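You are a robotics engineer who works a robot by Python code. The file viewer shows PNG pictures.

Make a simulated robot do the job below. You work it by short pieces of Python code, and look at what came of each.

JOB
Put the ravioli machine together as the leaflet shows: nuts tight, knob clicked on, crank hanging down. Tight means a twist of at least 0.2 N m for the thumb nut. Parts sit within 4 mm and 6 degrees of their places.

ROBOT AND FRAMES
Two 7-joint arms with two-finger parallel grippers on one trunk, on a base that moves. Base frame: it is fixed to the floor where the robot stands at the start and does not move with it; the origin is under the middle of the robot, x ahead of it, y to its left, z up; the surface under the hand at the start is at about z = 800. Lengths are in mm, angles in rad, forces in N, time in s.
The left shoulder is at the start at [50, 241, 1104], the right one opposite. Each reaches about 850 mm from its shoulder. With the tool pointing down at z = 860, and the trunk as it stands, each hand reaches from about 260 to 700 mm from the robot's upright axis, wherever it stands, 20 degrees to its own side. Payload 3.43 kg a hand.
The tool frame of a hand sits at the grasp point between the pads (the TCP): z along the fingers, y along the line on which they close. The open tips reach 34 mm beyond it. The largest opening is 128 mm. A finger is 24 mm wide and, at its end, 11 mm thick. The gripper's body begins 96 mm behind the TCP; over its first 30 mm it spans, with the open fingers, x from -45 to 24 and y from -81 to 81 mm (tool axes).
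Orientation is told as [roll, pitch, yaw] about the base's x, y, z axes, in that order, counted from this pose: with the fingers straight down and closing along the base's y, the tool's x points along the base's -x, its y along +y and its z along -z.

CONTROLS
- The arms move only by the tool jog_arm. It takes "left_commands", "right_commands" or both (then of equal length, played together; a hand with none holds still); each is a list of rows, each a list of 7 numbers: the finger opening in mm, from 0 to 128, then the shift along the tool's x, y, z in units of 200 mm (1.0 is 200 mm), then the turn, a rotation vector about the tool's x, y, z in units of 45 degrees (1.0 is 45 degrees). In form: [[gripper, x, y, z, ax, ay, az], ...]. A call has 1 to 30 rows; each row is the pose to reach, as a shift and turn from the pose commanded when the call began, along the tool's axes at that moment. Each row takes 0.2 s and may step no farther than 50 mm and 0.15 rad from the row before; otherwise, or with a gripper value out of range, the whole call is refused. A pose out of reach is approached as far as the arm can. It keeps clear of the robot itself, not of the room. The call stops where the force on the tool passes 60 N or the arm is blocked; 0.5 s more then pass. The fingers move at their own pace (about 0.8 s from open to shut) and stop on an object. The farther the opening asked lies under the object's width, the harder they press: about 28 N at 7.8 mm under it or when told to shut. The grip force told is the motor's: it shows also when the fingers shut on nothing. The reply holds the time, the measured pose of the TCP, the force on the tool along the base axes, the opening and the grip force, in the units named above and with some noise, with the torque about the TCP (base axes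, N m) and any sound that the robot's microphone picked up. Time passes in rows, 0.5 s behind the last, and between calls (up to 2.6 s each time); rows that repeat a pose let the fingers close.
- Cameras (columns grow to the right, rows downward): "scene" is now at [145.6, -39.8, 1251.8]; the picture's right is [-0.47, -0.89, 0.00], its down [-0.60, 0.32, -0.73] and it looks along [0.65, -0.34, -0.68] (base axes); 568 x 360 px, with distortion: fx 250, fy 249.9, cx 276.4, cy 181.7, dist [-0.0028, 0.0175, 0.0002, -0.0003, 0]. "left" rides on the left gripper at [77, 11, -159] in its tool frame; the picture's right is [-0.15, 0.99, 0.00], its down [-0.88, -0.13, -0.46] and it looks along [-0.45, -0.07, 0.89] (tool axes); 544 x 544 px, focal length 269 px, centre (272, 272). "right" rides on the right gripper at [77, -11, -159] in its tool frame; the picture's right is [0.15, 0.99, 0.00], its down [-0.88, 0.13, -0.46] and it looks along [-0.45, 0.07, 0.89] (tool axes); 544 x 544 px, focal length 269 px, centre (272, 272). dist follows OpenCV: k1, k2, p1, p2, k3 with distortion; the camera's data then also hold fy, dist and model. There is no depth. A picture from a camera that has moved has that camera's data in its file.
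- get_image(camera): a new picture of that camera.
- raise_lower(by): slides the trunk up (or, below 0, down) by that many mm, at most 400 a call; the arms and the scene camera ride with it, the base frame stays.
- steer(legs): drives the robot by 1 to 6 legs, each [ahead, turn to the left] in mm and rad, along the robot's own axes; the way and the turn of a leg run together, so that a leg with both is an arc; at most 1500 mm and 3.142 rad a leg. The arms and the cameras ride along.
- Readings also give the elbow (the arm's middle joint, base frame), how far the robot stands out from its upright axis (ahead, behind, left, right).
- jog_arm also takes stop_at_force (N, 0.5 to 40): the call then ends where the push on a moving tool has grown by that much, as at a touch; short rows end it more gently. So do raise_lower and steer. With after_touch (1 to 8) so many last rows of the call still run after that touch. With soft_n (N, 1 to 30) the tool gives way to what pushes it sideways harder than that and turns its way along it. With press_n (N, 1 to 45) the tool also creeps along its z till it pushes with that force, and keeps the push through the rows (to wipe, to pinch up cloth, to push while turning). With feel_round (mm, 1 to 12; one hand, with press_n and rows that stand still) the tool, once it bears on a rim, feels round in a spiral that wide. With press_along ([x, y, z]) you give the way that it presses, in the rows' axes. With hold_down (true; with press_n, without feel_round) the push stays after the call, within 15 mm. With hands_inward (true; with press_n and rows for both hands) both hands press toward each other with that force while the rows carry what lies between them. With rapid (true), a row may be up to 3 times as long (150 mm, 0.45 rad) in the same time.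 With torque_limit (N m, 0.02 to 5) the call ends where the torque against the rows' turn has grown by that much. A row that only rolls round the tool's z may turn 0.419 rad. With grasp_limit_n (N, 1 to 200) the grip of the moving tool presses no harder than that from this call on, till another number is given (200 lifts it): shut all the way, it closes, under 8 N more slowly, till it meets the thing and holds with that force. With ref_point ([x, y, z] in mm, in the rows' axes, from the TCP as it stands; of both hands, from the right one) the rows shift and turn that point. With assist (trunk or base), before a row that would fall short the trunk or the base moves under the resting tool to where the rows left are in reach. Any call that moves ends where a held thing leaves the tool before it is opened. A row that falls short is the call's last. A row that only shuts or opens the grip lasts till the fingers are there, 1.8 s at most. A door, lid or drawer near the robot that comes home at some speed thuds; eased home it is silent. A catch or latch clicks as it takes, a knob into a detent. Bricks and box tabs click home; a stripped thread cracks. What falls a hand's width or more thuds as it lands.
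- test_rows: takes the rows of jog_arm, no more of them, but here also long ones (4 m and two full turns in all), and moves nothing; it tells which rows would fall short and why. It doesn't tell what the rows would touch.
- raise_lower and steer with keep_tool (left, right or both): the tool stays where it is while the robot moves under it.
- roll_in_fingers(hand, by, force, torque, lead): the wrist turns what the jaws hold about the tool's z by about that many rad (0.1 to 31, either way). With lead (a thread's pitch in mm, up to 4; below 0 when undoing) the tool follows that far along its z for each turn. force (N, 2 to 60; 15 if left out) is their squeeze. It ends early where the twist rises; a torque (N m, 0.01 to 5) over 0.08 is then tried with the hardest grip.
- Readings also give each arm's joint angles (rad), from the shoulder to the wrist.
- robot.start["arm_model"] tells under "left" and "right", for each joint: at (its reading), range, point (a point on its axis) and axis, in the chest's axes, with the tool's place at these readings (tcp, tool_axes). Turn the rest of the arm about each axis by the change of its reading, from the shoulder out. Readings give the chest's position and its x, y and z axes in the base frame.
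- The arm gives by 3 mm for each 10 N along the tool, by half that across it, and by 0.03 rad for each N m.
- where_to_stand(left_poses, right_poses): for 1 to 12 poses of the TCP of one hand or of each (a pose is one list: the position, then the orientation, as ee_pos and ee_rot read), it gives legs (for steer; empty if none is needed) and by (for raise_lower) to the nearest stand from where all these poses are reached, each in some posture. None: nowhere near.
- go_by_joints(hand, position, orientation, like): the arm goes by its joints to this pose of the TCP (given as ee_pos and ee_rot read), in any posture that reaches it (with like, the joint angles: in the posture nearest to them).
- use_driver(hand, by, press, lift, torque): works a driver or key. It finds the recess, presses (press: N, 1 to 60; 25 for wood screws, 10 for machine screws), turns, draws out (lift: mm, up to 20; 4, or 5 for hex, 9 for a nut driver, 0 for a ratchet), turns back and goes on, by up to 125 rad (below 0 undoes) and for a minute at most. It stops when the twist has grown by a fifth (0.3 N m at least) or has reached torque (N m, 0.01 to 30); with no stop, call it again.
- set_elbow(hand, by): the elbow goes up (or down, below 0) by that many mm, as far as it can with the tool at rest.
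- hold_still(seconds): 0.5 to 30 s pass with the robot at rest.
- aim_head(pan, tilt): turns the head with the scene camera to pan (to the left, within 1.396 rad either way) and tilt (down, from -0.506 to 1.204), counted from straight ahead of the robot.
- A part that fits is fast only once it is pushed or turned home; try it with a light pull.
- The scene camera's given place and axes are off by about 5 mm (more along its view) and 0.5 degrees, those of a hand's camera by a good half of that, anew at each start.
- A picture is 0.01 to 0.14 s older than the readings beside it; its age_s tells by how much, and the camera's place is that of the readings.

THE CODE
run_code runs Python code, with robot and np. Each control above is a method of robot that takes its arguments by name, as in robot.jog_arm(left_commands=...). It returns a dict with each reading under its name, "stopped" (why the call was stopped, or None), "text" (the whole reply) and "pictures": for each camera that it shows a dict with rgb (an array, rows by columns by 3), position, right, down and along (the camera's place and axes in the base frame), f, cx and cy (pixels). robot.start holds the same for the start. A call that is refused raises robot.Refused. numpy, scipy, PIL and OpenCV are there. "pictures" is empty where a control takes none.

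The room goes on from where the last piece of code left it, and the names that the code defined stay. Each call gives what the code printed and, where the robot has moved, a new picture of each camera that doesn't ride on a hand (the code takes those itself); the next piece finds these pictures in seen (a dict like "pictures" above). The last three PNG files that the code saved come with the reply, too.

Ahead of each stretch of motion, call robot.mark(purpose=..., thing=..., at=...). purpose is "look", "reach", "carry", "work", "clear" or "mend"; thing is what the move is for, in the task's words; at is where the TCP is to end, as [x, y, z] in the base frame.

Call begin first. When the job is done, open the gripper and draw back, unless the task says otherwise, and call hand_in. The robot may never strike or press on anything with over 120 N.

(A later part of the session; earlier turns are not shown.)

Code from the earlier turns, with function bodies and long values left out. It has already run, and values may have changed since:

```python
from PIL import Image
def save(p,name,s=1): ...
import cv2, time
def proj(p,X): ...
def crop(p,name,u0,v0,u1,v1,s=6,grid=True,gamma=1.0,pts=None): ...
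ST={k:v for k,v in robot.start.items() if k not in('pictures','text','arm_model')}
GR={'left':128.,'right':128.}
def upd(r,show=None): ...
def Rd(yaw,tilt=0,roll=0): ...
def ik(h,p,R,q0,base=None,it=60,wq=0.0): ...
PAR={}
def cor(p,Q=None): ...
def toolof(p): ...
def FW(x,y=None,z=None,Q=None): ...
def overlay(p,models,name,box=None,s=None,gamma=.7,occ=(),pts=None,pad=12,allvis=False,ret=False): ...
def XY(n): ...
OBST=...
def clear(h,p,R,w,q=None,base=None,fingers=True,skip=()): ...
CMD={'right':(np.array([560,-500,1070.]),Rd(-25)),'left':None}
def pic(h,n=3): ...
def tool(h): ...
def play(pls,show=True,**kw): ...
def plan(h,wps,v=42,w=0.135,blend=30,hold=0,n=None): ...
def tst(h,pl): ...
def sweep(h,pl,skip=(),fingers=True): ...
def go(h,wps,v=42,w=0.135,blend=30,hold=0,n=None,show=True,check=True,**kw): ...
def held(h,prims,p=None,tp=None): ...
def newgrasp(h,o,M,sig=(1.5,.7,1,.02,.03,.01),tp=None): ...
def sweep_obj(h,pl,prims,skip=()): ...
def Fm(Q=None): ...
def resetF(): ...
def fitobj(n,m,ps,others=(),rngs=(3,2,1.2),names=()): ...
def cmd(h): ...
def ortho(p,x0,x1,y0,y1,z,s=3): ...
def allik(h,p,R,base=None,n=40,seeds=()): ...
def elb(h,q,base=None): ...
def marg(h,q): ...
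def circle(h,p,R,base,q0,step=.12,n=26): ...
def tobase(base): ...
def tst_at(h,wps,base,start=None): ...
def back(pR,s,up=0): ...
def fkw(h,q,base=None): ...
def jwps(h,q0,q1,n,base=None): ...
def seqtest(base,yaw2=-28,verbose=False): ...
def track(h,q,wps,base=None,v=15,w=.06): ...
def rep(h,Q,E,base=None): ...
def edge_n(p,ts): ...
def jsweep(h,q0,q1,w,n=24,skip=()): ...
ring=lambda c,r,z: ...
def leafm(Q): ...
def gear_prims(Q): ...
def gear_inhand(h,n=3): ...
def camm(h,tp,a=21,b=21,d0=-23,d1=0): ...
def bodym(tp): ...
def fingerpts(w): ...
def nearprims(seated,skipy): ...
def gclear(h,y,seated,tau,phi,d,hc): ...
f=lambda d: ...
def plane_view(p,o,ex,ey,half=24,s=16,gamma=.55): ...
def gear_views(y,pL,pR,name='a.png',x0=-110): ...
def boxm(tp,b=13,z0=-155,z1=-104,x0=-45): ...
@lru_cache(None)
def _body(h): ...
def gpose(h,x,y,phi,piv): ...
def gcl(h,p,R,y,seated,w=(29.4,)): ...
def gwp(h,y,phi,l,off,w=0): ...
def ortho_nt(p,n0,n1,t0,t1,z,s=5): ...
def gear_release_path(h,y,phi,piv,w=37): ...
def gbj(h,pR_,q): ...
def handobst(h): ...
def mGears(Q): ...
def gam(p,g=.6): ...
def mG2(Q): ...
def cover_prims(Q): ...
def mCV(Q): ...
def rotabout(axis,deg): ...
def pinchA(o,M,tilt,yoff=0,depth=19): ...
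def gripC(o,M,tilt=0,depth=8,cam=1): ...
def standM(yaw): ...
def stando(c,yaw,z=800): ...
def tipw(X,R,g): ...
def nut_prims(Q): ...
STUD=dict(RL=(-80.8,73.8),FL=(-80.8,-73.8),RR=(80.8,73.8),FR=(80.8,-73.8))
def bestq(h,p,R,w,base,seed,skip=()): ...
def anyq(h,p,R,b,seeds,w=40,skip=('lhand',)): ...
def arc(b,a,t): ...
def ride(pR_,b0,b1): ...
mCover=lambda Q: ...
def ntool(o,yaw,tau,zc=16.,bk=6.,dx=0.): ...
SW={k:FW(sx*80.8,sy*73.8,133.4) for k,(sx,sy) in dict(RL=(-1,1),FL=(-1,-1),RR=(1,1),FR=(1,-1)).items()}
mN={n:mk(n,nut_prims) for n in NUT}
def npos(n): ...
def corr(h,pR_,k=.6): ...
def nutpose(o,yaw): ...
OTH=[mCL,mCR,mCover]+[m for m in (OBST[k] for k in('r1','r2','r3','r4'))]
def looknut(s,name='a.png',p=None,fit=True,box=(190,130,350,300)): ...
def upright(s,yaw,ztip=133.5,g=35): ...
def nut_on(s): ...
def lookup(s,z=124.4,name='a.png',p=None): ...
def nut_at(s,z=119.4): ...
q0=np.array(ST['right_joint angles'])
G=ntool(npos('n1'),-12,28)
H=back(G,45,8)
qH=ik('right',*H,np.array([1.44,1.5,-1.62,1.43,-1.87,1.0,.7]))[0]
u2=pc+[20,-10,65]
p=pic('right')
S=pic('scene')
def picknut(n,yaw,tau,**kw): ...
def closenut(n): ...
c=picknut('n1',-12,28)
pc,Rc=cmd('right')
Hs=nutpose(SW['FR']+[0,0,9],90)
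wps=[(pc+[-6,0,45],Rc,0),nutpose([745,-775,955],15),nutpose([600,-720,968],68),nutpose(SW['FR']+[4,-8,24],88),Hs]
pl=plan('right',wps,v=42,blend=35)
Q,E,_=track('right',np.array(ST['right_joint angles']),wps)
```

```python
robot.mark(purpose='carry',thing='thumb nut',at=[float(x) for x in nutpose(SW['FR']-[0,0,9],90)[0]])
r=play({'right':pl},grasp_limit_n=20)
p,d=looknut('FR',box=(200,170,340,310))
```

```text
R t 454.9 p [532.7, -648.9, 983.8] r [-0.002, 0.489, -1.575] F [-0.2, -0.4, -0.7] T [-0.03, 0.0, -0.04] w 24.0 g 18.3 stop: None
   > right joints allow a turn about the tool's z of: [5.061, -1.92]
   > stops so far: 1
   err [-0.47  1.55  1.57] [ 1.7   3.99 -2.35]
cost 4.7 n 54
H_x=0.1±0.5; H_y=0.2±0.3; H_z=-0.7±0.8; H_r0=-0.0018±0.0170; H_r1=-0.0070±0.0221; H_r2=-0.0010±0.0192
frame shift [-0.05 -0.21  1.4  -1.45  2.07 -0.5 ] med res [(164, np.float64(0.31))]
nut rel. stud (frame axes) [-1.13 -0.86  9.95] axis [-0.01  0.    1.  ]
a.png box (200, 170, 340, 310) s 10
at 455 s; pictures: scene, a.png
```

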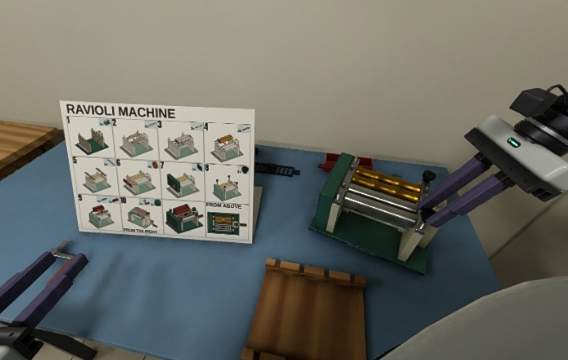

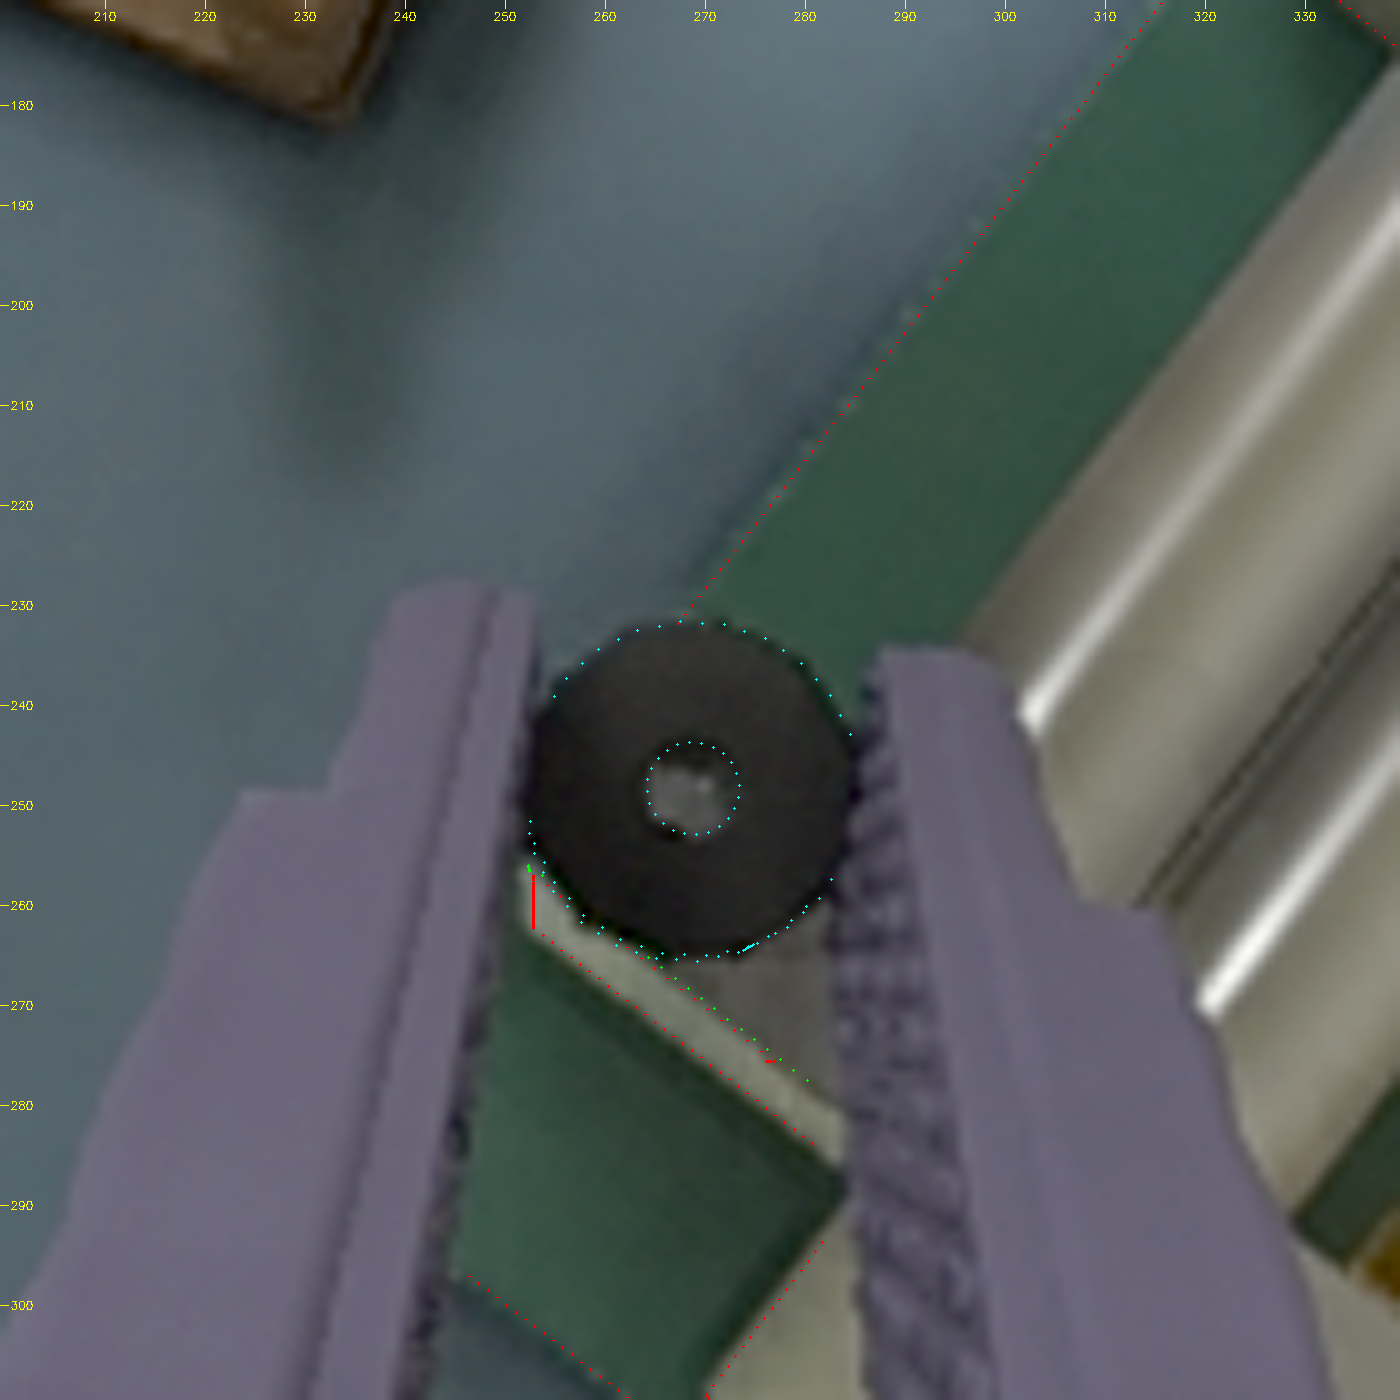

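```python
def setnut(s,d,k=.85):
    pc,Rc=cmd('right'); z0=tool('right')[0][2]; dl=k*np.array([-d[0],-d[1],0]); h=d[2]
    pl=plan('right',[(pc+dl+[0,0,-(h-4)],Rc),(pc+dl+[0,0,-h-12],Rc)],v=3,blend=1)
    r=play({'right':pl},stop_at_force=2.5); print('sank',z0-tool('right')[0][2])
    return looknut(s,box=(225,200,315,290))
p,d=setnut('FR',d)
```

```text
R t 456.6 p [533.7, -648.9, 972.4] r [-0.002, 0.489, -1.576] F [-0.1, 0.3, -0.1] T [-0.02, 0.02, 0.0] w 24.0 g 18.4 stop: stopped in row 6 (right hand): the force on the tool changed by as much as was asked; the commanded pose now lies on the row's line, as far along as the tool got
   > right joints allow a turn about the tool's z of: [5.061, -1.92]
   > stops so far: 1
   > stopped in row 6 (right hand): the force on the tool changed by as much as was asked; the commanded pose now lies on the row's line, as far along as the tool got
sank 11.082405652561306
cost 5.0 n 53
H_x=0.1±0.5; H_y=0.3±0.3; H_z=-0.7±0.9; H_r0=-0.0025±0.0171; H_r1=-0.0015±0.0226; H_r2=-0.0013±0.0192
frame shift [-0.27  0.24  0.78 -2.27  2.72 -0.43] med res [(162, np.float64(0.28))]
nut rel. stud (frame axes) [-0.37  0.12 -0.42] axis [0. 0. 1.]
a.png box (225, 200, 315, 290) s 12
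at 457 s; pictures: scene, a.png
```

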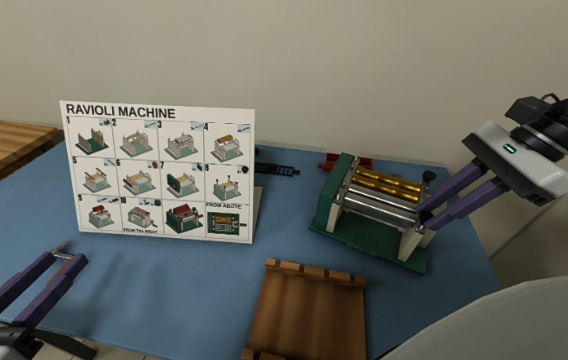

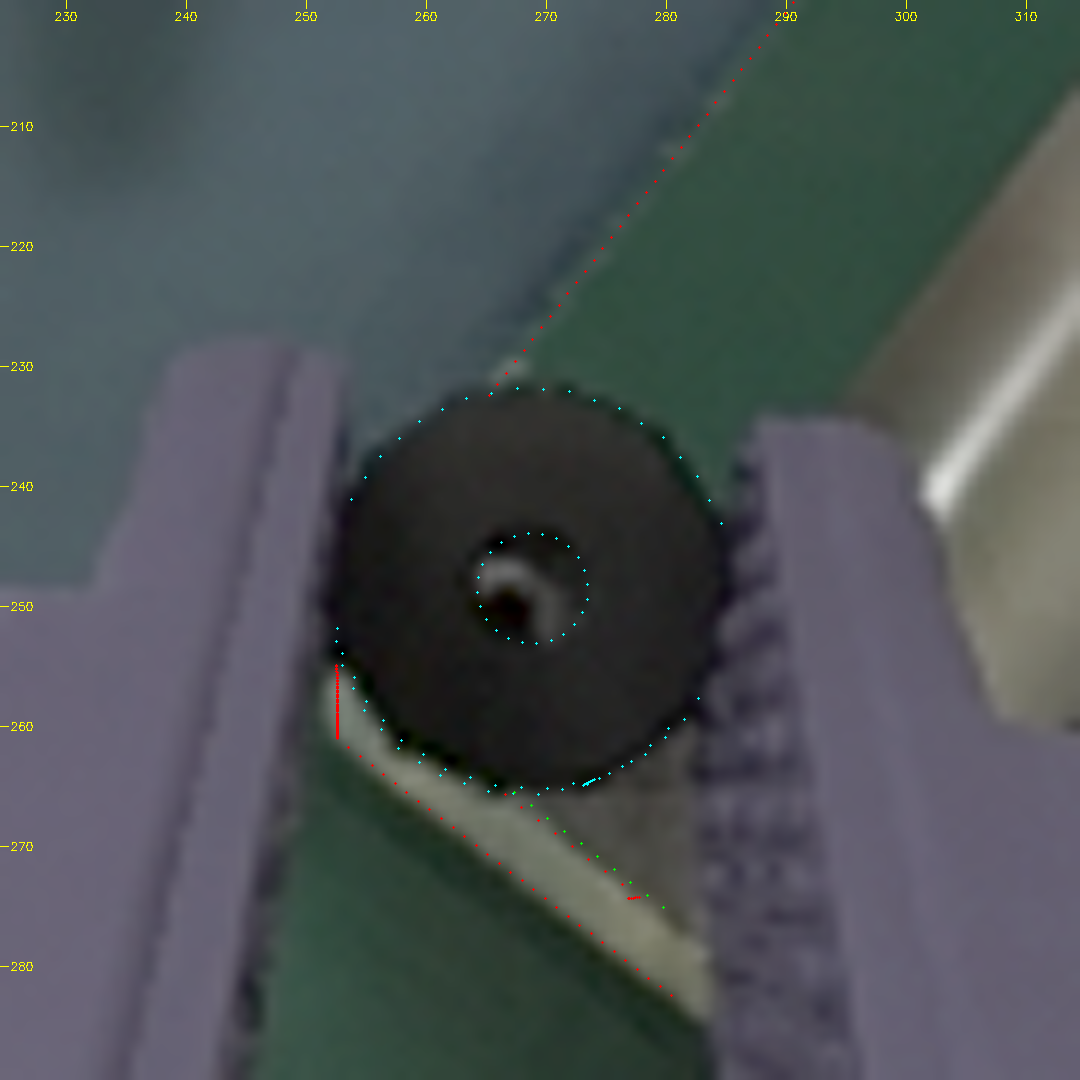

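```python
def holeview(s,p,name='a.png'):
    o,M,_=held('right',nut_prims,p)(PAR); t=np.linspace(0,2*np.pi,24,endpoint=False); ring=np.c_[np.cos(t),np.sin(t),0*t]
    pc_=cor(p); A=proj(pc_,o+3.4*ring@M.T); B=proj(pc_,FW(*STUD[s],133.4)+2.7*ring); print('bottom hole',A.mean(0),'stud top',B.mean(0))
    u0,v0,u1,v1,sc=258,238,280,260,44; crop(p,name,u0,v0,u1,v1,sc,gamma=.5); im=np.array(Image.open(name))
    for X,col in((A,(0,255,255)),(B,(255,0,0))):
        for q in X: cv2.circle(im,(int((q[0]-u0+.5)*sc),int((q[1]-v0+.5)*sc)),3,col,-1)
    Image.fromarray(im).save(name)
p2=pic('right',8); holeview('FR',p2)
```

```text
bottom hole [267.35 251.06] stud top [266.99 251.29]
at 457 s; pictures: a.png
```

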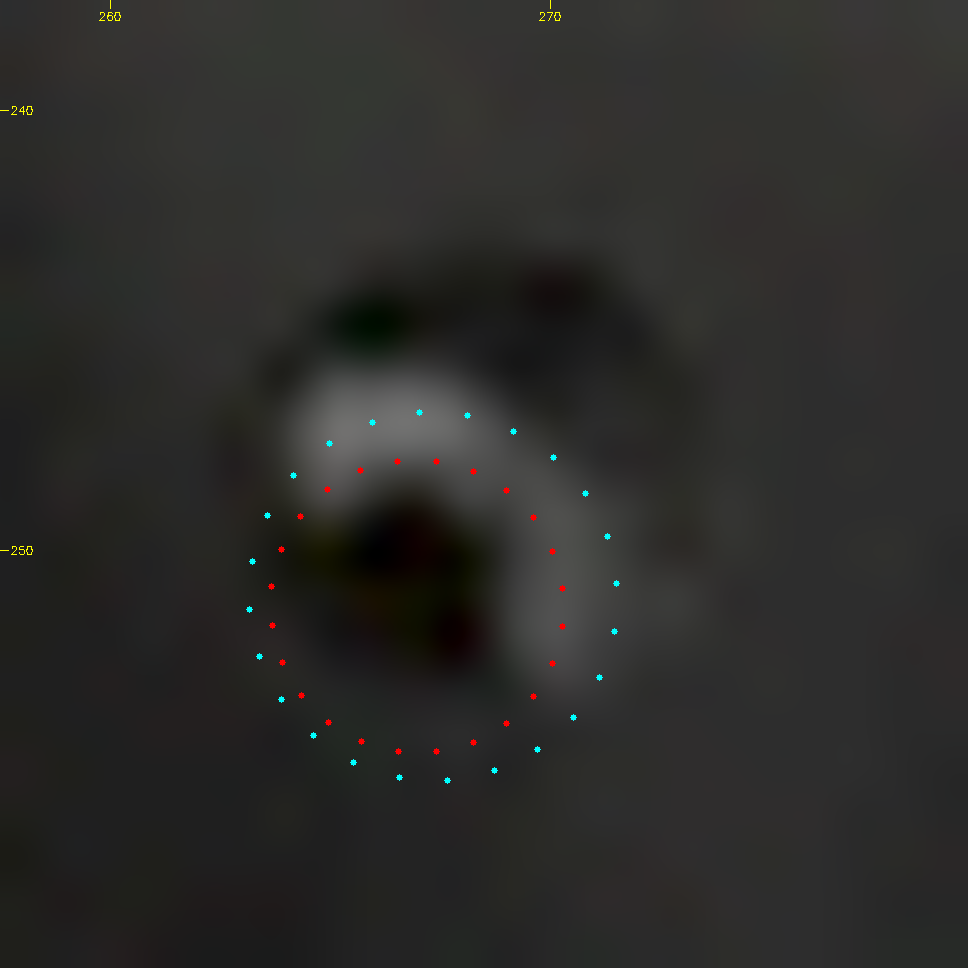

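```python
def imgdir(p,du,dv):
    v=np.array(p['right'])*du+np.array(p['down'])*dv; v[2]=0; return v
def nudge(dl,n=3,hold=8,N=2.):
    pc,Rc=cmd('right'); z0=tool('right')[0][2]
    pl=plan('right',[(pc+dl,Rc)],n=n,hold=hold)
    r=play({'right':pl},press_n=N,press_along=[float(x) for x in Rc.T@[0,0,-1]]); print('sank',z0-tool('right')[0][2])
dl=imgdir(p2,-.9,.8); print(dl,Fm()[1].T@dl)
nudge(dl)
p,d=looknut('FR',name=None); holeview('FR',p)
```

```text
[-0.79 -0.91  0.  ] [ 1.18 -0.23  0.  ]
R t 459.1 p [533.2, -648.6, 966.6] r [-0.002, 0.489, -1.575] F [-0.6, 0.1, -0.2] T [0.0, -0.01, 0.0] w 24.0 g 18.3 stop: None
   > right joints allow a turn about the tool's z of: [5.236, -1.92]
   > stops so far: 1
sank 6.9985780851823165
cost 4.3 n 49
H_x=0.4±0.5; H_y=-0.0±0.3; H_z=-0.2±0.9; H_r0=-0.0021±0.0173; H_r1=0.0132±0.0152; H_r2=-0.0011±0.0193
frame shift [ 0.48 -1.8   1.1  -2.53  3.49 -1.02] med res [(158, np.float64(0.39))]
nut rel. stud (frame axes) [ 0.07 -0.43 -8.02] axis [0.01 0.01 1.  ]
bottom hole [267.01 250.42] stud top [268.05 249.68]
at 459 s; pictures: scene, a.png
```

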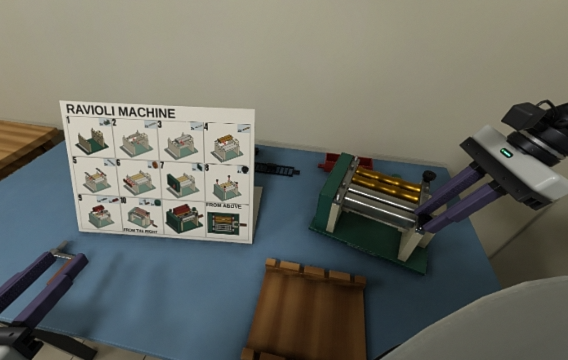

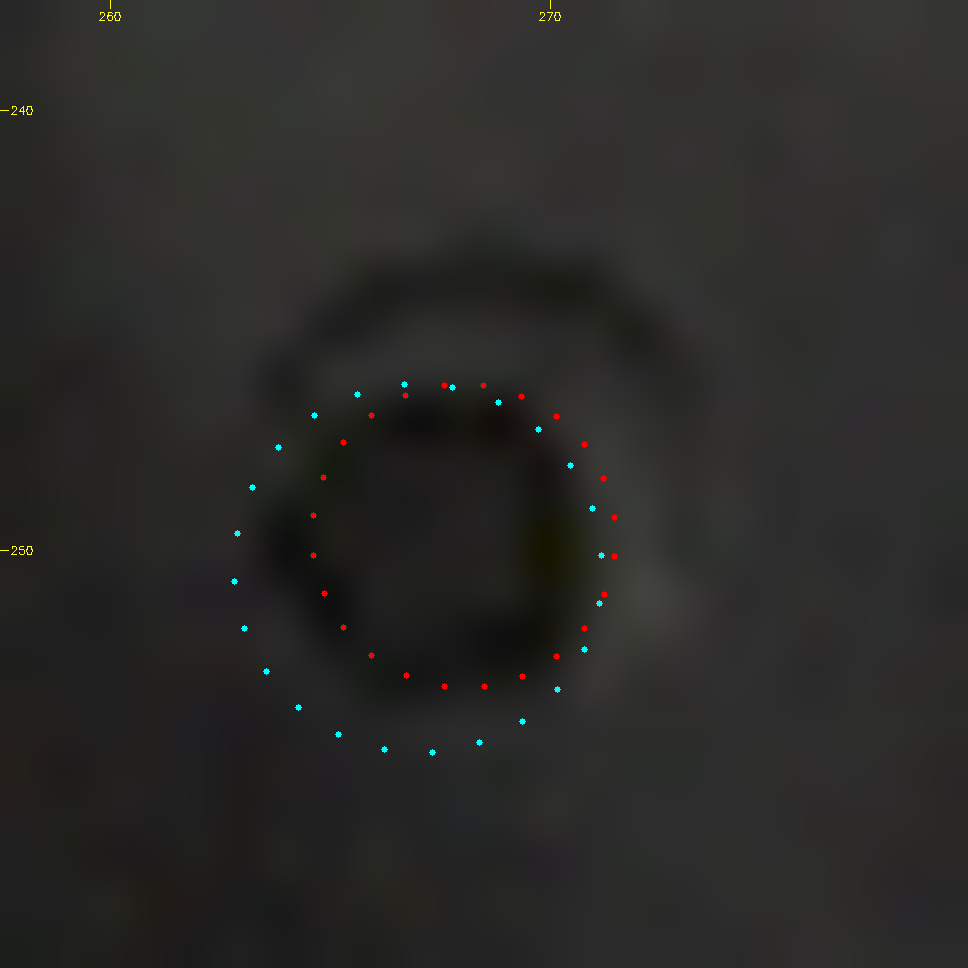

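```python
def goupright(s,yaw,ztip=133.5):
    resetF(); pl,T=upright(s,yaw,ztip); print(f(sweep('right',pl)),tst('right',pl),len(pl))
    robot.mark(purpose='reach',thing='thumb nut',at=[float(x) for x in T[0]])
    r=play({'right':pl},grasp_limit_n=200); p,d=lookup(s); print(d)
    return p,d
def centre(s,d):
    if np.linalg.norm(d)>.9:
        pc,Rc=cmd('right'); play({'right':[(pc+d*.8,Rc,35)]}); p,d=lookup(s,name=None); print(d)
    return d
def roll(s,z=121,torque=.3):
    robot.mark(purpose='work',thing='thumb nut',at=[float(x) for x in FW(*STUD[s],163.)])
    r=robot.roll_in_fingers(hand='right',by=31,force=15,torque=torque,lead=1.0)
    upd(r,'right'); CMD['right']=None; GR['right']=ST['right_width']; print(ST['right_joint angles'],ST['right_elbow'])
    return r,lookup(s,z)
p,d=goupright('FR',90)
d=centre('FR',d)
```

```text
{'frame': 14.3, 'r2': 22.0, 'r1': 11.3, 'capR': 8.0} every row is in reach 8
R t 461.6 p [535.0, -636.2, 967.6] r [0.002, -0.004, -1.565] F [0.4, -0.4, 0.6] T [-0.03, -0.03, 0.03] w 35.1 g 0.0 stop: None
   > right joints allow a turn about the tool's z of: [3.665, -2.269]
   > stops so far: 1
   err [ 1.41  1.33 -0.54] [-2.82 -3.47  6.8 ]
frame shift [ 0.07  1.72 -0.4   1.4   0.28  0.51] med res [(320, np.float64(0.21))]
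cost 4.9 n 62
nx=-0.1±0.3; ny=-0.1±0.2; nz=125.4±0.8
disc centre in tool [ 0.32 -1.4  26.42] tool z [ 0. -0. -1.]
a.png box (215, 195, 325, 305) s 12
[-1.4   0.31 -0.01]
R t 462.1 p [533.6, -636.7, 967.9] r [0.002, -0.001, -1.568] F [-0.1, 0.0, -0.5] T [-0.01, -0.01, 0.0] w 35.1 g 0.0 stop: None
   > right joints allow a turn about the tool's z of: [3.665, -2.269]
   > stops so far: 1
   err [-0.03 -0.76  0.57] [-3.28 -1.23  0.32]
frame shift [-1.52 -0.71  1.11 -3.11  0.47  0.34] med res [(277, np.float64(0.28))]
cost 5.5 n 62
nx=-0.1±0.3; ny=-0.1±0.2; nz=125.3±0.8
disc centre in tool [ 0.21 -0.53 26.07] tool z [ 0. -0. -1.]
[-0.53  0.21 -0.  ]
at 462 s; pictures: scene, a.png
```

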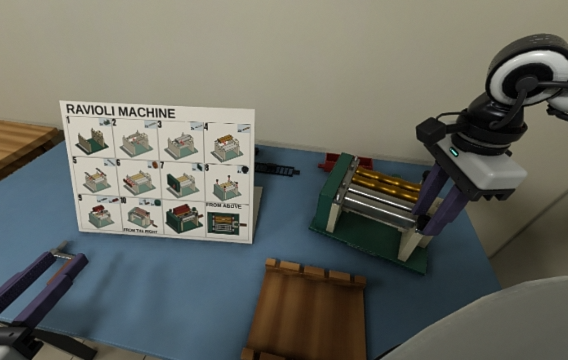

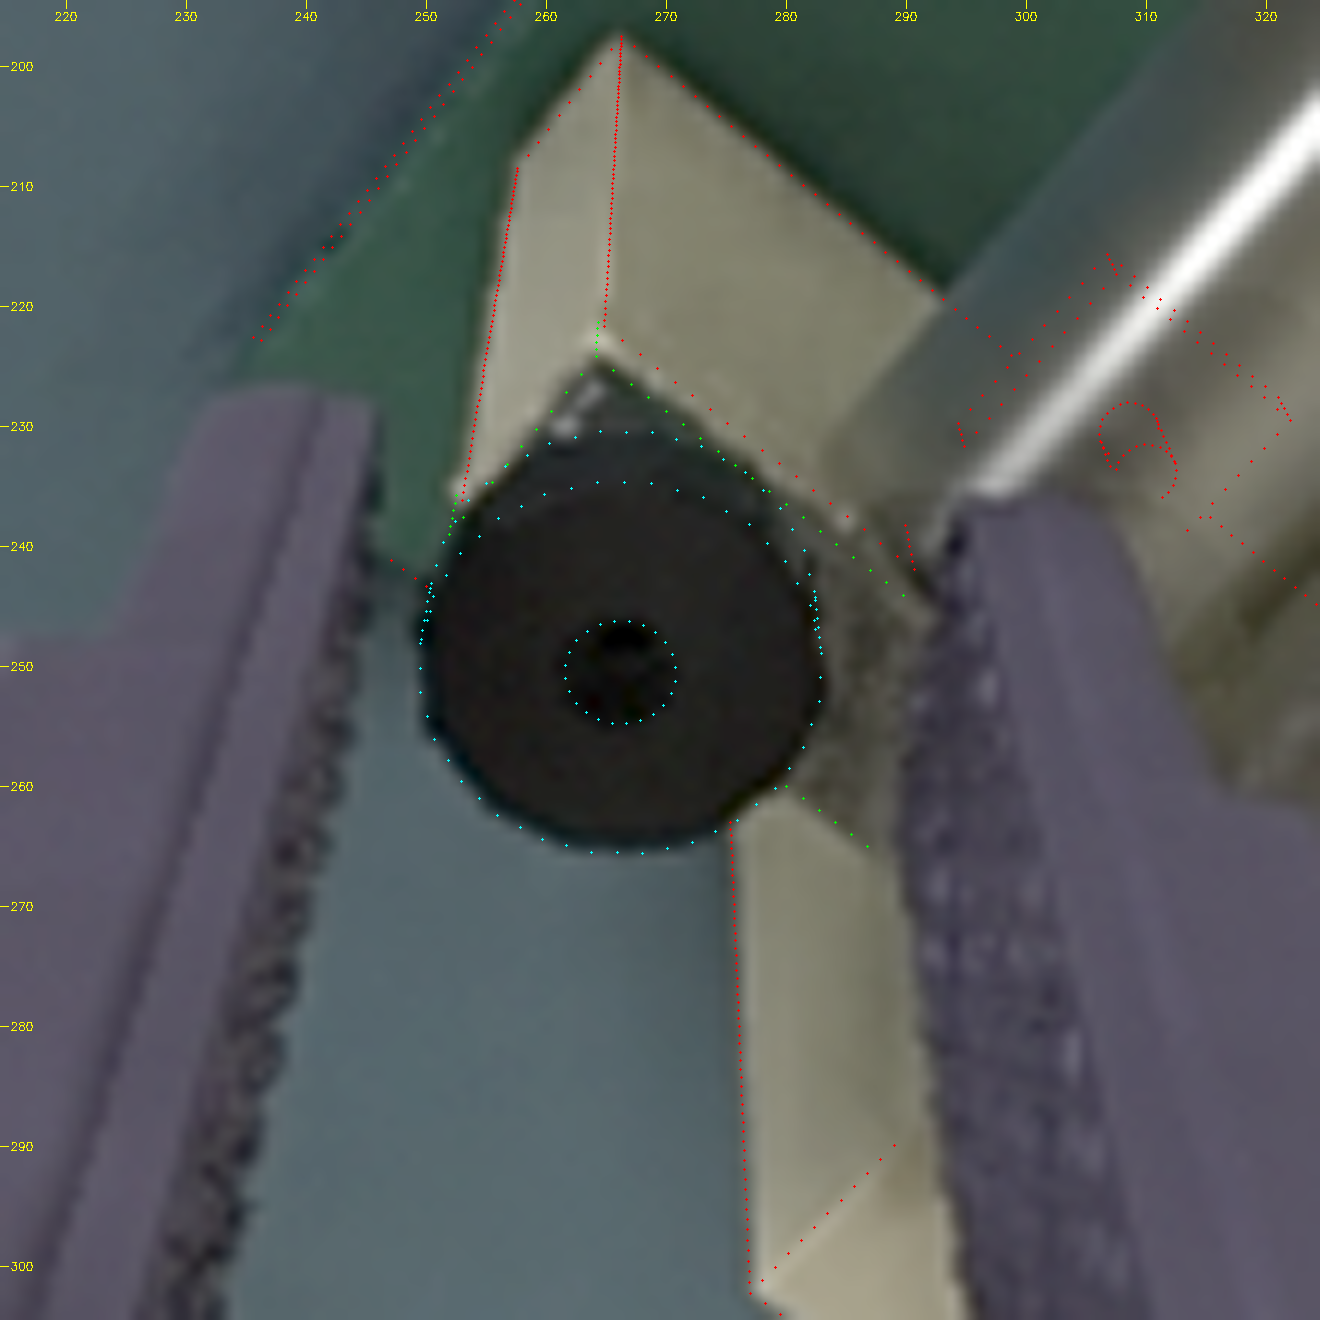

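```python
r,(p,d)=roll('FR',121.5)
```

```text
R t 521.4 p [533.0, -637.9, 964.1] r [-0.002, 0.009, 1.393] F [0.1, 0.3, -0.6] T [0.03, -0.02, 0.03] w 38.2 g 0.1 stop: None
   > stops so far: 1
   > fingers rolled: 19.024
   > strokes: 7
[0.316, 2.211, -0.525, 2.293, -1.171, 1.098, 2.541] [327.1, -811.9, 1331.6]
frame shift [-0.54  0.49 -0.19 -2.13 -0.33 -1.69] med res [(361, np.float64(0.3))]
cost 8.4 n 63
nx=0.2±0.3; ny=0.1±0.2; nz=122.4±0.9
disc centre in tool [-1.08  0.38 28.02] tool z [-0.   -0.01 -1.  ]
a.png box (215, 195, 325, 305) s 12
at 521 s; pictures: scene, a.png
```

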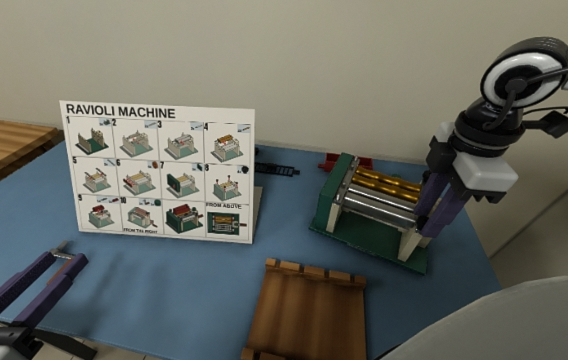

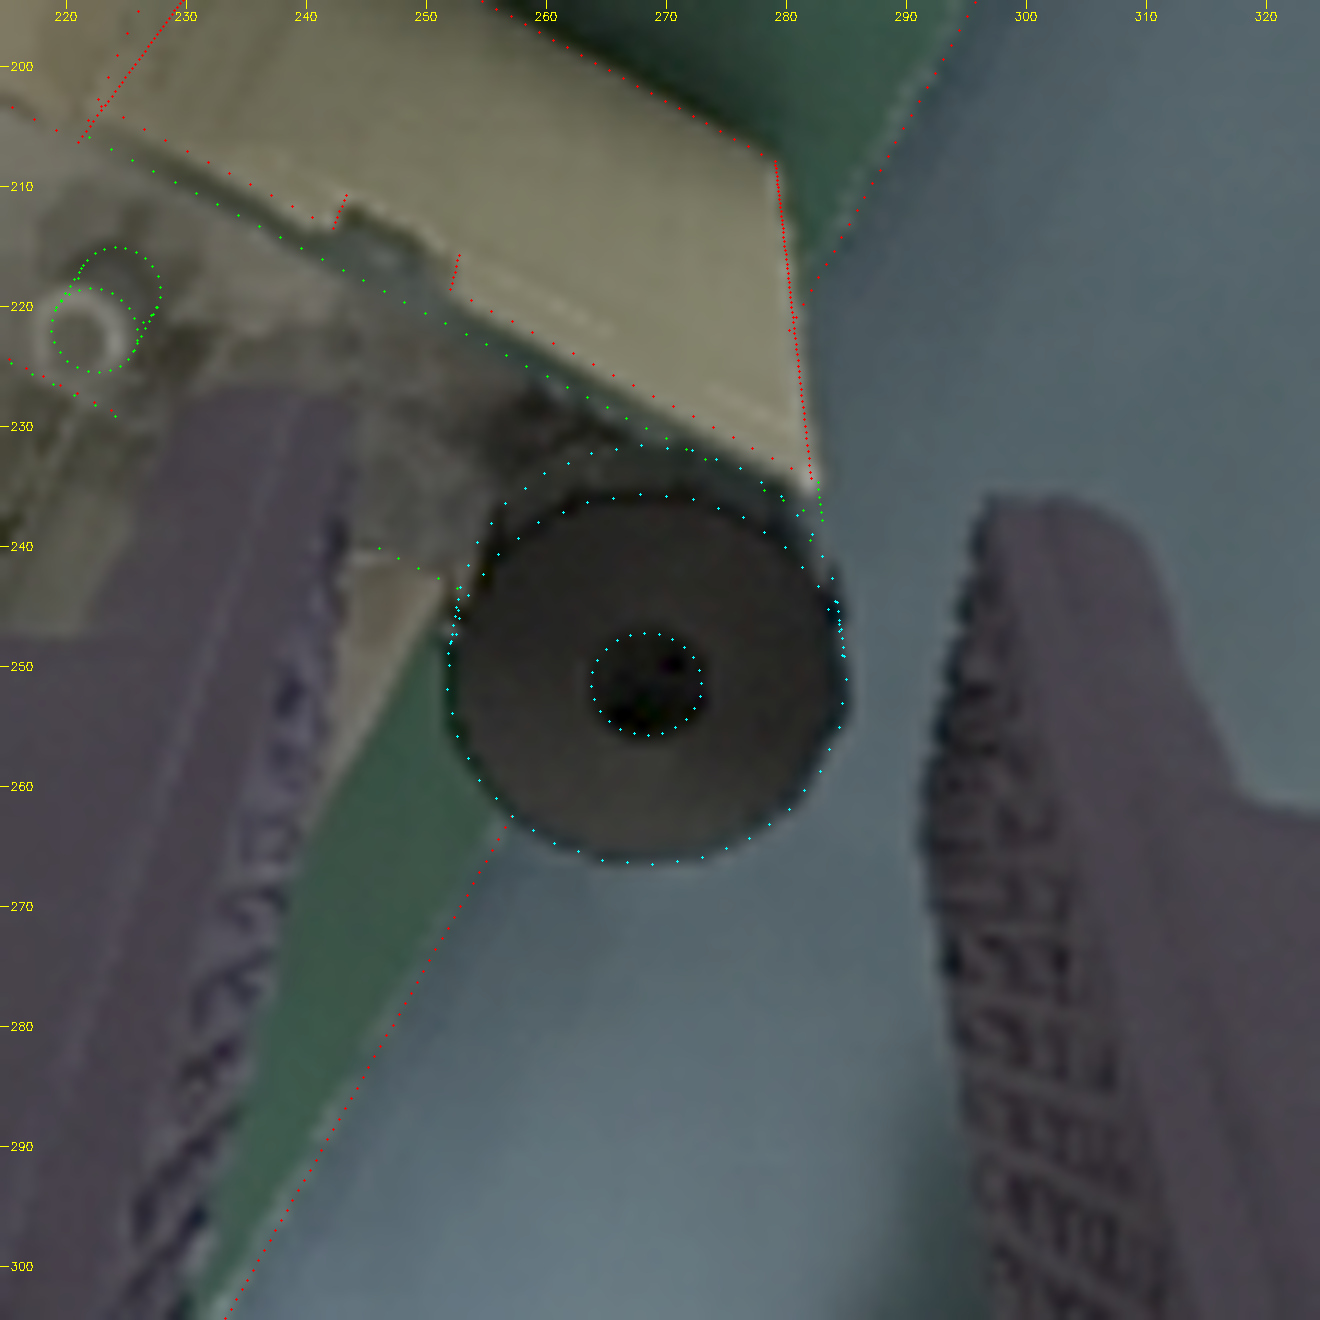

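```python
r,(p,d)=roll('FR',119.4)
```

```text
R t 566.9 p [532.3, -636.4, 963.2] r [0.002, 0.005, 1.551] F [-0.2, -0.1, 0.7] T [-0.03, 0.02, -0.01] w 38.0 g 0.1 stop: the twist at the wrist rose to the torque asked for
   > stops so far: 1
   > fingers rolled: 9.076
   > strokes: 5
   > stopped: the twist at the wrist rose to the torque asked for
[0.276, 2.255, -0.525, 2.292, -1.136, 1.044, 2.347] [330.6, -803.9, 1346.9]
frame shift [ 0.05  1.05 -0.24  0.    1.35 -2.38] med res [(428, np.float64(0.27))]
cost 5.9 n 62
nx=0.3±0.3; ny=0.0±0.2; nz=120.3±0.8
disc centre in tool [-1.26  0.22 27.99] tool z [-0. -0. -1.]
a.png box (215, 195, 325, 305) s 12
at 567 s; pictures: scene, a.png
```

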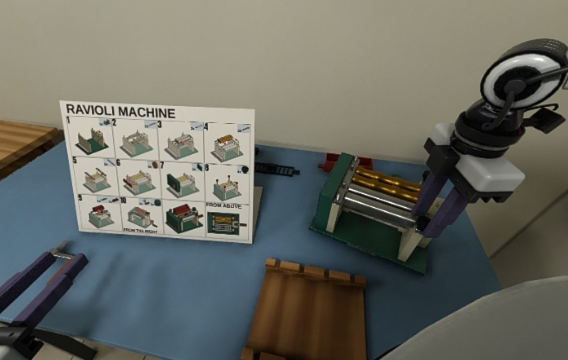

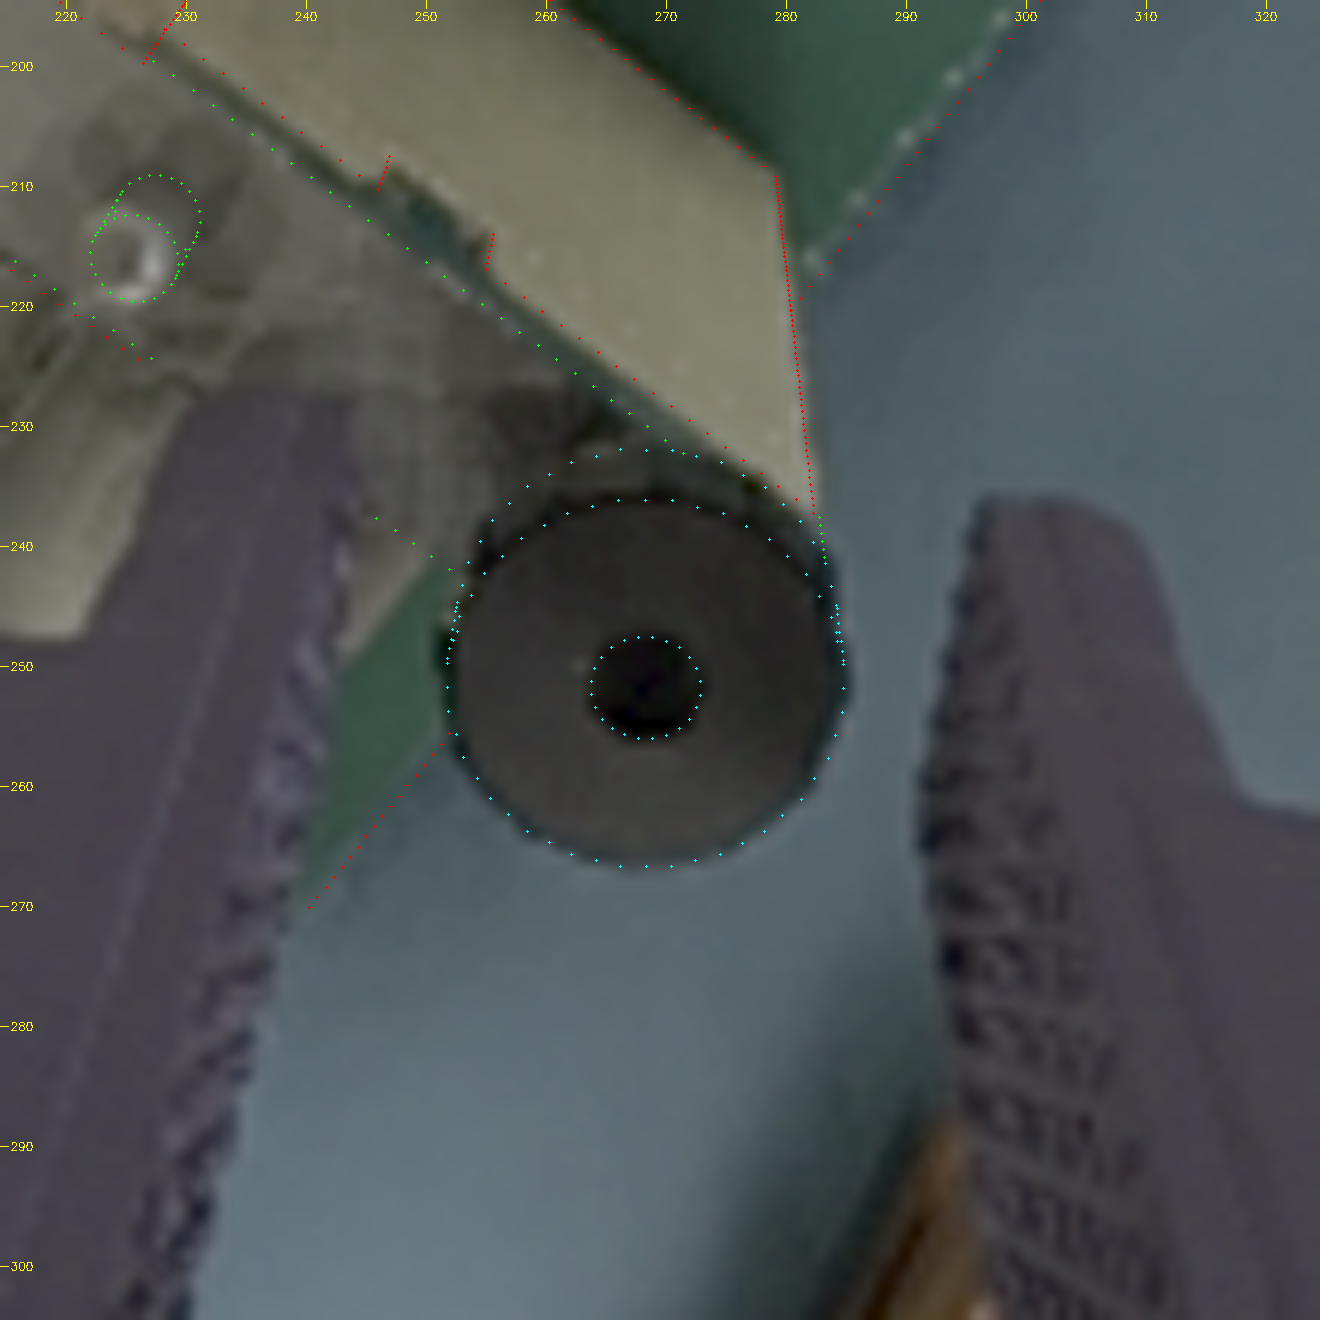

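```python
resetF(); OBST['nFR']=nut_at('FR'); OTH.append(OBST['nFR'])
pc,Rc=cmd('right'); q0=np.array(ST['right_joint angles'])
for y,t in[(35,45),(35,40),(30,40),(40,45),(35,50)]:
    G=ntool(npos('n3'),y,t,zc=16.5); C=circle('right',*G,None,np.array([1.54,.53,-2.19,.9,-1.39,.3,.28]),step=.3,n=8)
    print(y,t)
    for q in C[::2]: print('   ',q.round(2),elb('right',q).round(),round(marg('right',q),2),f(clear('right',*G,40,q)))
```

```text
35 45
    [ 0.91  0.32 -0.35  0.83 -2.54  0.9  -0.18] [ 517. -545.  990.] 0.32 {'frame': 9.1, 'wall': 39.9, 'table': 3.8, 'r2': 35.5, 'r1': 25.4, 'capL': 19.2, 'gears': 23.6, 'guard': 11.0, 'cover': 16.0, 'nFR': 42.2}
    [ 1.01  0.47 -0.8   0.83 -2.25  0.78 -0.  ] [ 534. -576. 1018.] 0.61 {'frame': 31.1, 'wall': 39.9, 'table': 3.8, 'r2': 43.3, 'r1': 40.9, 'capL': 30.8, 'gears': 39.3, 'guard': 11.0, 'cover': 30.3, 'nFR': 39.6}
    [ 1.17  0.55 -1.26  0.83 -1.98  0.63  0.13] [ 549. -591. 1056.] 0.8 {'wall': 39.9, 'table': 3.8, 'guard': 11.0, 'cover': 44.4}
    [ 1.35  0.56 -1.71  0.83 -1.69  0.48  0.21] [ 560. -589. 1096.] 0.8 {'wall': 39.9, 'table': 3.8, 'guard': 11.0}
    [ 1.51  0.51 -2.13  0.83 -1.34  0.33  0.19] [ 566. -574. 1130.] 0.44 {'wall': 39.9, 'table': 3.8, 'guard': 11.0}
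    [ 1.61  0.44 -2.43  0.83 -0.9   0.22  0.  ] [ 567. -554. 1152.] 0.13 {'wall': 39.9, 'table': 3.8, 'guard': 11.0}
35 40
    [ 0.99  0.27 -0.3   0.71 -2.6   0.98 -0.23] [ 526. -524. 1009.] 0.26 {'frame': 26.6, 'wall': 39.7, 'table': 4.2, 'capL': 39.1, 'gears': 41.7, 'guard': 11.4, 'cover': 32.6}
    [ 1.07  0.4  -0.74  0.71 -2.28  0.88 -0.08] [ 540. -552. 1031.] 0.59 {'frame': 42.5, 'wall': 39.7, 'table': 4.2, 'guard': 11.4}
    [ 1.2   0.48 -1.19  0.71 -1.95  0.75  0.03] [ 552. -568. 1062.] 0.68 {'wall': 39.7, 'table': 4.2, 'guard': 11.4}
    [ 1.35  0.5  -1.64  0.71 -1.62  0.62  0.07] [ 561. -569. 1095.] 0.68 {'wall': 39.7, 'table': 4.2, 'guard': 11.4}
    [ 1.49  0.47 -2.05  0.71 -1.24  0.49  0.04] [ 565. -558. 1125.] 0.51 {'wall': 39.7, 'table': 4.2, 'guard': 11.4}
    [ 1.59  0.4  -2.4   0.71 -0.8   0.39 -0.11] [ 566. -540. 1148.] 0.17 {'wall': 39.7, 'table': 4.2, 'guard': 11.4}
30 40
    [ 0.98  0.28 -0.4   0.75 -2.63  0.97 -0.04] [ 525. -528. 1007.] 0.23 {'leaflet': 38.4, 'frame': 25.6, 'wall': 40.7, 'table': 4.2, 'r1': 44.9, 'capL': 38.9, 'gears': 41.3, 'guard': 12.4, 'cover': 31.5}
    [ 1.08  0.41 -0.84  0.75 -2.32  0.87  0.12] [ 541. -555. 1033.] 0.55 {'leaflet': 38.4, 'frame': 43.6, 'wall': 40.7, 'table': 4.2, 'guard': 12.4}
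    [ 1.23  0.49 -1.3   0.75 -2.01  0.74  0.24] [ 554. -568. 1068.] 0.72 {'leaflet': 38.4, 'wall': 40.7, 'table': 4.2, 'guard': 12.4}
    [ 1.39  0.49 -1.75  0.75 -1.69  0.6   0.31] [ 562. -566. 1104.] 0.72 {'leaflet': 38.4, 'wall': 40.7, 'table': 4.2, 'guard': 12.4}
    [ 1.53  0.44 -2.17  0.75 -1.32  0.46  0.29] [ 566. -551. 1136.] 0.4 {'leaflet': 38.4, 'wall': 40.7, 'table': 4.2, 'guard': 12.4}
    [ 1.63  0.36 -2.51  0.75 -0.89  0.35  0.15] [ 565. -530. 1158.] 0.06 {'leaflet': 37.4, 'wall': 40.7, 'table': 4.2, 'guard': 12.4}
40 45
    [ 0.92  0.28 -0.21  0.77 -2.52  0.93 -0.4 ] [ 517. -535.  992.] 0.34 {'frame': 10.5, 'wall': 39.1, 'table': 3.8, 'r2': 35.7, 'r1': 26.4, 'capL': 19.6, 'gears': 24.4, 'guard': 10.4, 'cover': 17.0}
    [ 0.99  0.43 -0.65  0.77 -2.21  0.81 -0.24] [ 532. -568. 1014.] 0.65 {'frame': 28.5, 'wall': 39.1, 'table': 3.8, 'r2': 40.3, 'r1': 38.0, 'capL': 28.1, 'gears': 36.6, 'guard': 10.4, 'cover': 28.4, 'nFR': 40.3}
    [ 1.13  0.53 -1.11  0.77 -1.9   0.67 -0.13] [ 546. -587. 1047.] 0.74 {'wall': 39.1, 'table': 3.8, 'guard': 10.4, 'cover': 40.5}
    [ 1.29  0.56 -1.55  0.77 -1.58  0.53 -0.09] [ 557. -590. 1082.] 0.74 {'wall': 39.1, 'table': 3.8, 'guard': 10.4}
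    [ 1.44  0.54 -1.96  0.77 -1.2   0.39 -0.15] [ 564. -581. 1114.] 0.6 {'wall': 39.1, 'table': 3.8, 'guard': 10.4}
    [ 1.55  0.48 -2.28  0.77 -0.76  0.3  -0.33] [ 566. -566. 1137.] 0.28 {'wall': 39.1, 'table': 3.8, 'guard': 10.4}
    [ 1.61  0.42 -2.52  0.77 -0.29  0.26 -0.6 ] [ 567. -550. 1152.] 0.05 {'wall': 39.1, 'table': 3.8, 'guard': 10.4}
35 50
    [ 1.63  0.45 -2.53  0.91 -1.    0.05  0.16] [ 567. -558. 1157.] 0.04 {'wall': 40.2, 'table': 3.5, 'guard': 10.3}
    [ 1.6   0.48 -2.44  0.92 -1.32  0.09  0.4 ] [ 567. -566. 1151.] 0.13 {'wall': 40.2, 'table': 3.5, 'guard': 10.3}
    [ 1.48  0.57 -2.09  0.92 -1.67  0.23  0.47] [ 564. -590. 1123.] 0.47 {'wall': 40.2, 'table': 3.5, 'guard': 10.3}
    [ 1.28  0.62 -1.63  0.91 -1.9   0.4   0.35] [ 555. -606. 1082.] 0.88 {'wall': 40.2, 'table': 3.5, 'guard': 10.3, 'cover': 37.4}
    [ 1.08  0.59 -1.16  0.92 -2.11  0.56  0.19] [ 541. -606. 1038.] 0.75 {'frame': 39.0, 'wall': 40.2, 'table': 3.5, 'r2': 41.3, 'r1': 43.7, 'capL': 31.1, 'gears': 35.6, 'guard': 10.3, 'cover': 25.0}
    [ 0.91  0.48 -0.7   0.91 -2.33  0.71 -0.  ] [ 522. -587.  998.] 0.53 {'frame': 12.6, 'wall': 40.2, 'table': 3.5, 'r2': 24.0, 'r1': 20.7, 'r3': 38.9, 'capR': 35.2, 'capL': 10.9, 'gears': 19.5, 'guard': 10.3, 'cover': 11.2, 'nFR': 17.3}
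at 567 s; pictures: none, as the robot has not moved
```

```python
G=ntool(npos('n3'),33,40,zc=16.5); H=back(G,42,12)
qH=ik('right',*H,np.array([1.35,.5,-1.64,.71,-1.62,.62,.07]))[0]
for dv in([0,0,70],[20,20,60],[0,0,90],[40,30,70]):
    wps=[(pc+[0,0,25],Rc,38),(pc+dv,Rc,38)]
    Q,E,_=track('right',q0,wps); print(dv,Q[-1].round(2),jsweep('right',Q[-1],qH,40))
for s in np.linspace(0,1,7):
    p_,R_=fkw('right',Q[-1]+(qH-Q[-1])*s); print(p_.round(),R_[:,2].round(2))
w2=[G,(G[0]+[-6,-4,45],G[1]),ntool([800,-430,960],45,40),ntool([680,-480,968],75,40),ntool(SW['FL']+[8,0,24],88,40),ntool(SW['FL']+[0,0,9],90,40),ntool(SW['FL']+[0,0,-9],90,40),ntool(SW['FL']+[0,0,-9],90,0)]
Q2,E,pl2=track('right',qH,w2); print(rep('right',Q2,E))
```

```text
[0, 0, 70] [ 0.38  2.33 -0.41  2.22 -0.95  1.24  2.26] {'leaflet': 41.3, 'lstand': 67.3, 'frame': -7.9, 'wall': 58.3, 'table': -4.7, 'r2': 26.1, 'r1': 46.2, 'r3': 0.2, 'r4': -11.5, 'capR': 34.1, 'capL': -3.9, 'gears': 2.0, 'hopper': 9.7, 'guard': -3.9, 'cover': -1.2, 'nRR': 20.2, 'nFR': 42.6}
[20, 20, 60] [ 0.24  2.28 -0.29  2.18 -0.97  1.22  2.33] {'leaflet': 41.3, 'lstand': 67.3, 'frame': -7.9, 'wall': 58.3, 'table': -12.5, 'r2': 24.7, 'r1': 45.2, 'r3': -0.9, 'r4': -11.4, 'capR': 32.6, 'capL': -3.9, 'gears': 0.3, 'hopper': 13.4, 'guard': -4.0, 'cover': -1.1, 'nRR': 17.3, 'nFR': 40.7}
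[0, 0, 90] [ 0.4   2.35 -0.38  2.19 -0.9   1.29  2.24] {'leaflet': 41.3, 'lstand': 67.3, 'frame': -4.5, 'wall': 58.3, 'table': -0.6, 'r2': 39.2, 'r1': 61.6, 'r3': 11.7, 'r4': -11.2, 'capR': 40.6, 'capL': -0.9, 'gears': 4.8, 'hopper': 5.6, 'guard': -3.6, 'cover': -1.2, 'nRR': 25.3, 'nFR': 59.5}
[40, 30, 70] [ 0.14  2.27 -0.19  2.1  -0.95  1.25  2.33] {'leaflet': 41.3, 'lstand': 67.3, 'frame': -4.3, 'wall': 58.3, 'table': -14.9, 'r2': 40.1, 'r1': 60.4, 'r3': 12.2, 'r4': -12.0, 'capR': 27.6, 'capL': -4.0, 'gears': -2.8, 'hopper': 9.4, 'guard': -3.9, 'cover': -1.2, 'nRR': 16.0, 'nFR': 56.9}
[ 573. -606. 1033.] [-0. -0. -1.]
[ 645. -636. 1005.] [ 0.14  0.22 -0.96]
[ 705. -638.  947.] [ 0.23  0.36 -0.9 ]
[ 757. -595.  882.] [ 0.28  0.42 -0.86]
[ 805. -517.  838.] [ 0.31  0.43 -0.85]
[ 853. -425.  833.] [ 0.38  0.4  -0.83]
[ 904. -335.  882.] [ 0.54  0.35 -0.77]
end [ 1.77  1.21 -1.65  1.98 -1.46  1.64 -0.36] elb [ 491. -768. 1182.] marg 0.37 maxstep 0.10 min|j6| 0.62 maxj2 1.67 err 0.0
at 567 s; pictures: none, as the robot has not moved
```

```python
for mid in ([(np.array([640.,-560,1020]),Rd(180-50,-12)),(np.array([800.,-440,985]),Rd(180+12,-30))],[(np.array([680.,-540,1020]),Rd(180-30,-18)),(np.array([810.,-430,975]),Rd(180+15,-32))]):
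    wps=[(pc+[0,0,32],Rc,38)]+[(*m,38) for m in mid]+[(*H,38)]
    Q,E,_=track('right',q0,wps+[G]); print(rep('right',Q,E))
    pl=plan('right',wps,v=42,blend=30); print(f(sweep('right',pl[1:])),f(clear('right',*G,38,Q[-1])),len(pl),tst('right',pl+[(*G,38)]))
    Q2,E,pl2=track('right',Q[-1],w2[1:]); print('   ',rep('right',Q2,E))
```

```text
end [-1.11  2.53  0.44  1.41 -1.55  0.18  0.77] elb [ 546. -621. 1256.] marg 0.04 maxstep 0.07 min|j6| 0.18 maxj2 2.53 err 106.2
{'leaflet': 28.4, 'frame': 31.1, 'r1': 41.7, 'capR': 33.7, 'capL': 41.0, 'guard': 40.4, 'cover': 35.6, 'nFR': 22.4} {'wall': 40.8, 'table': 4.2, 'guard': 12.4} 21 every row is in reach
    end [-0.57  2.22  0.44  1.98 -1.13  1.18 -0.49] elb [ 467. -734. 1312.] marg 0.04 maxstep 0.10 min|j6| 0.18 maxj2 2.53 err 64.8
end [-1.11  2.53  0.44  1.41 -1.55  0.18  0.77] elb [ 546. -621. 1256.] marg 0.04 maxstep 0.06 min|j6| 0.18 maxj2 2.53 err 106.2
{'leaflet': 28.8, 'frame': 30.9, 'r1': 41.4, 'capR': 33.3, 'capL': 42.3, 'guard': 40.4, 'cover': 34.5, 'nFR': 22.1} {'wall': 40.8, 'table': 4.2, 'guard': 12.4} 21 every row is in reach
    end [-0.57  2.22  0.44  1.98 -1.13  1.18 -0.49] elb [ 467. -734. 1312.] marg 0.04 maxstep 0.10 min|j6| 0.18 maxj2 2.53 err 64.8
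at 567 s; pictures: scene
```

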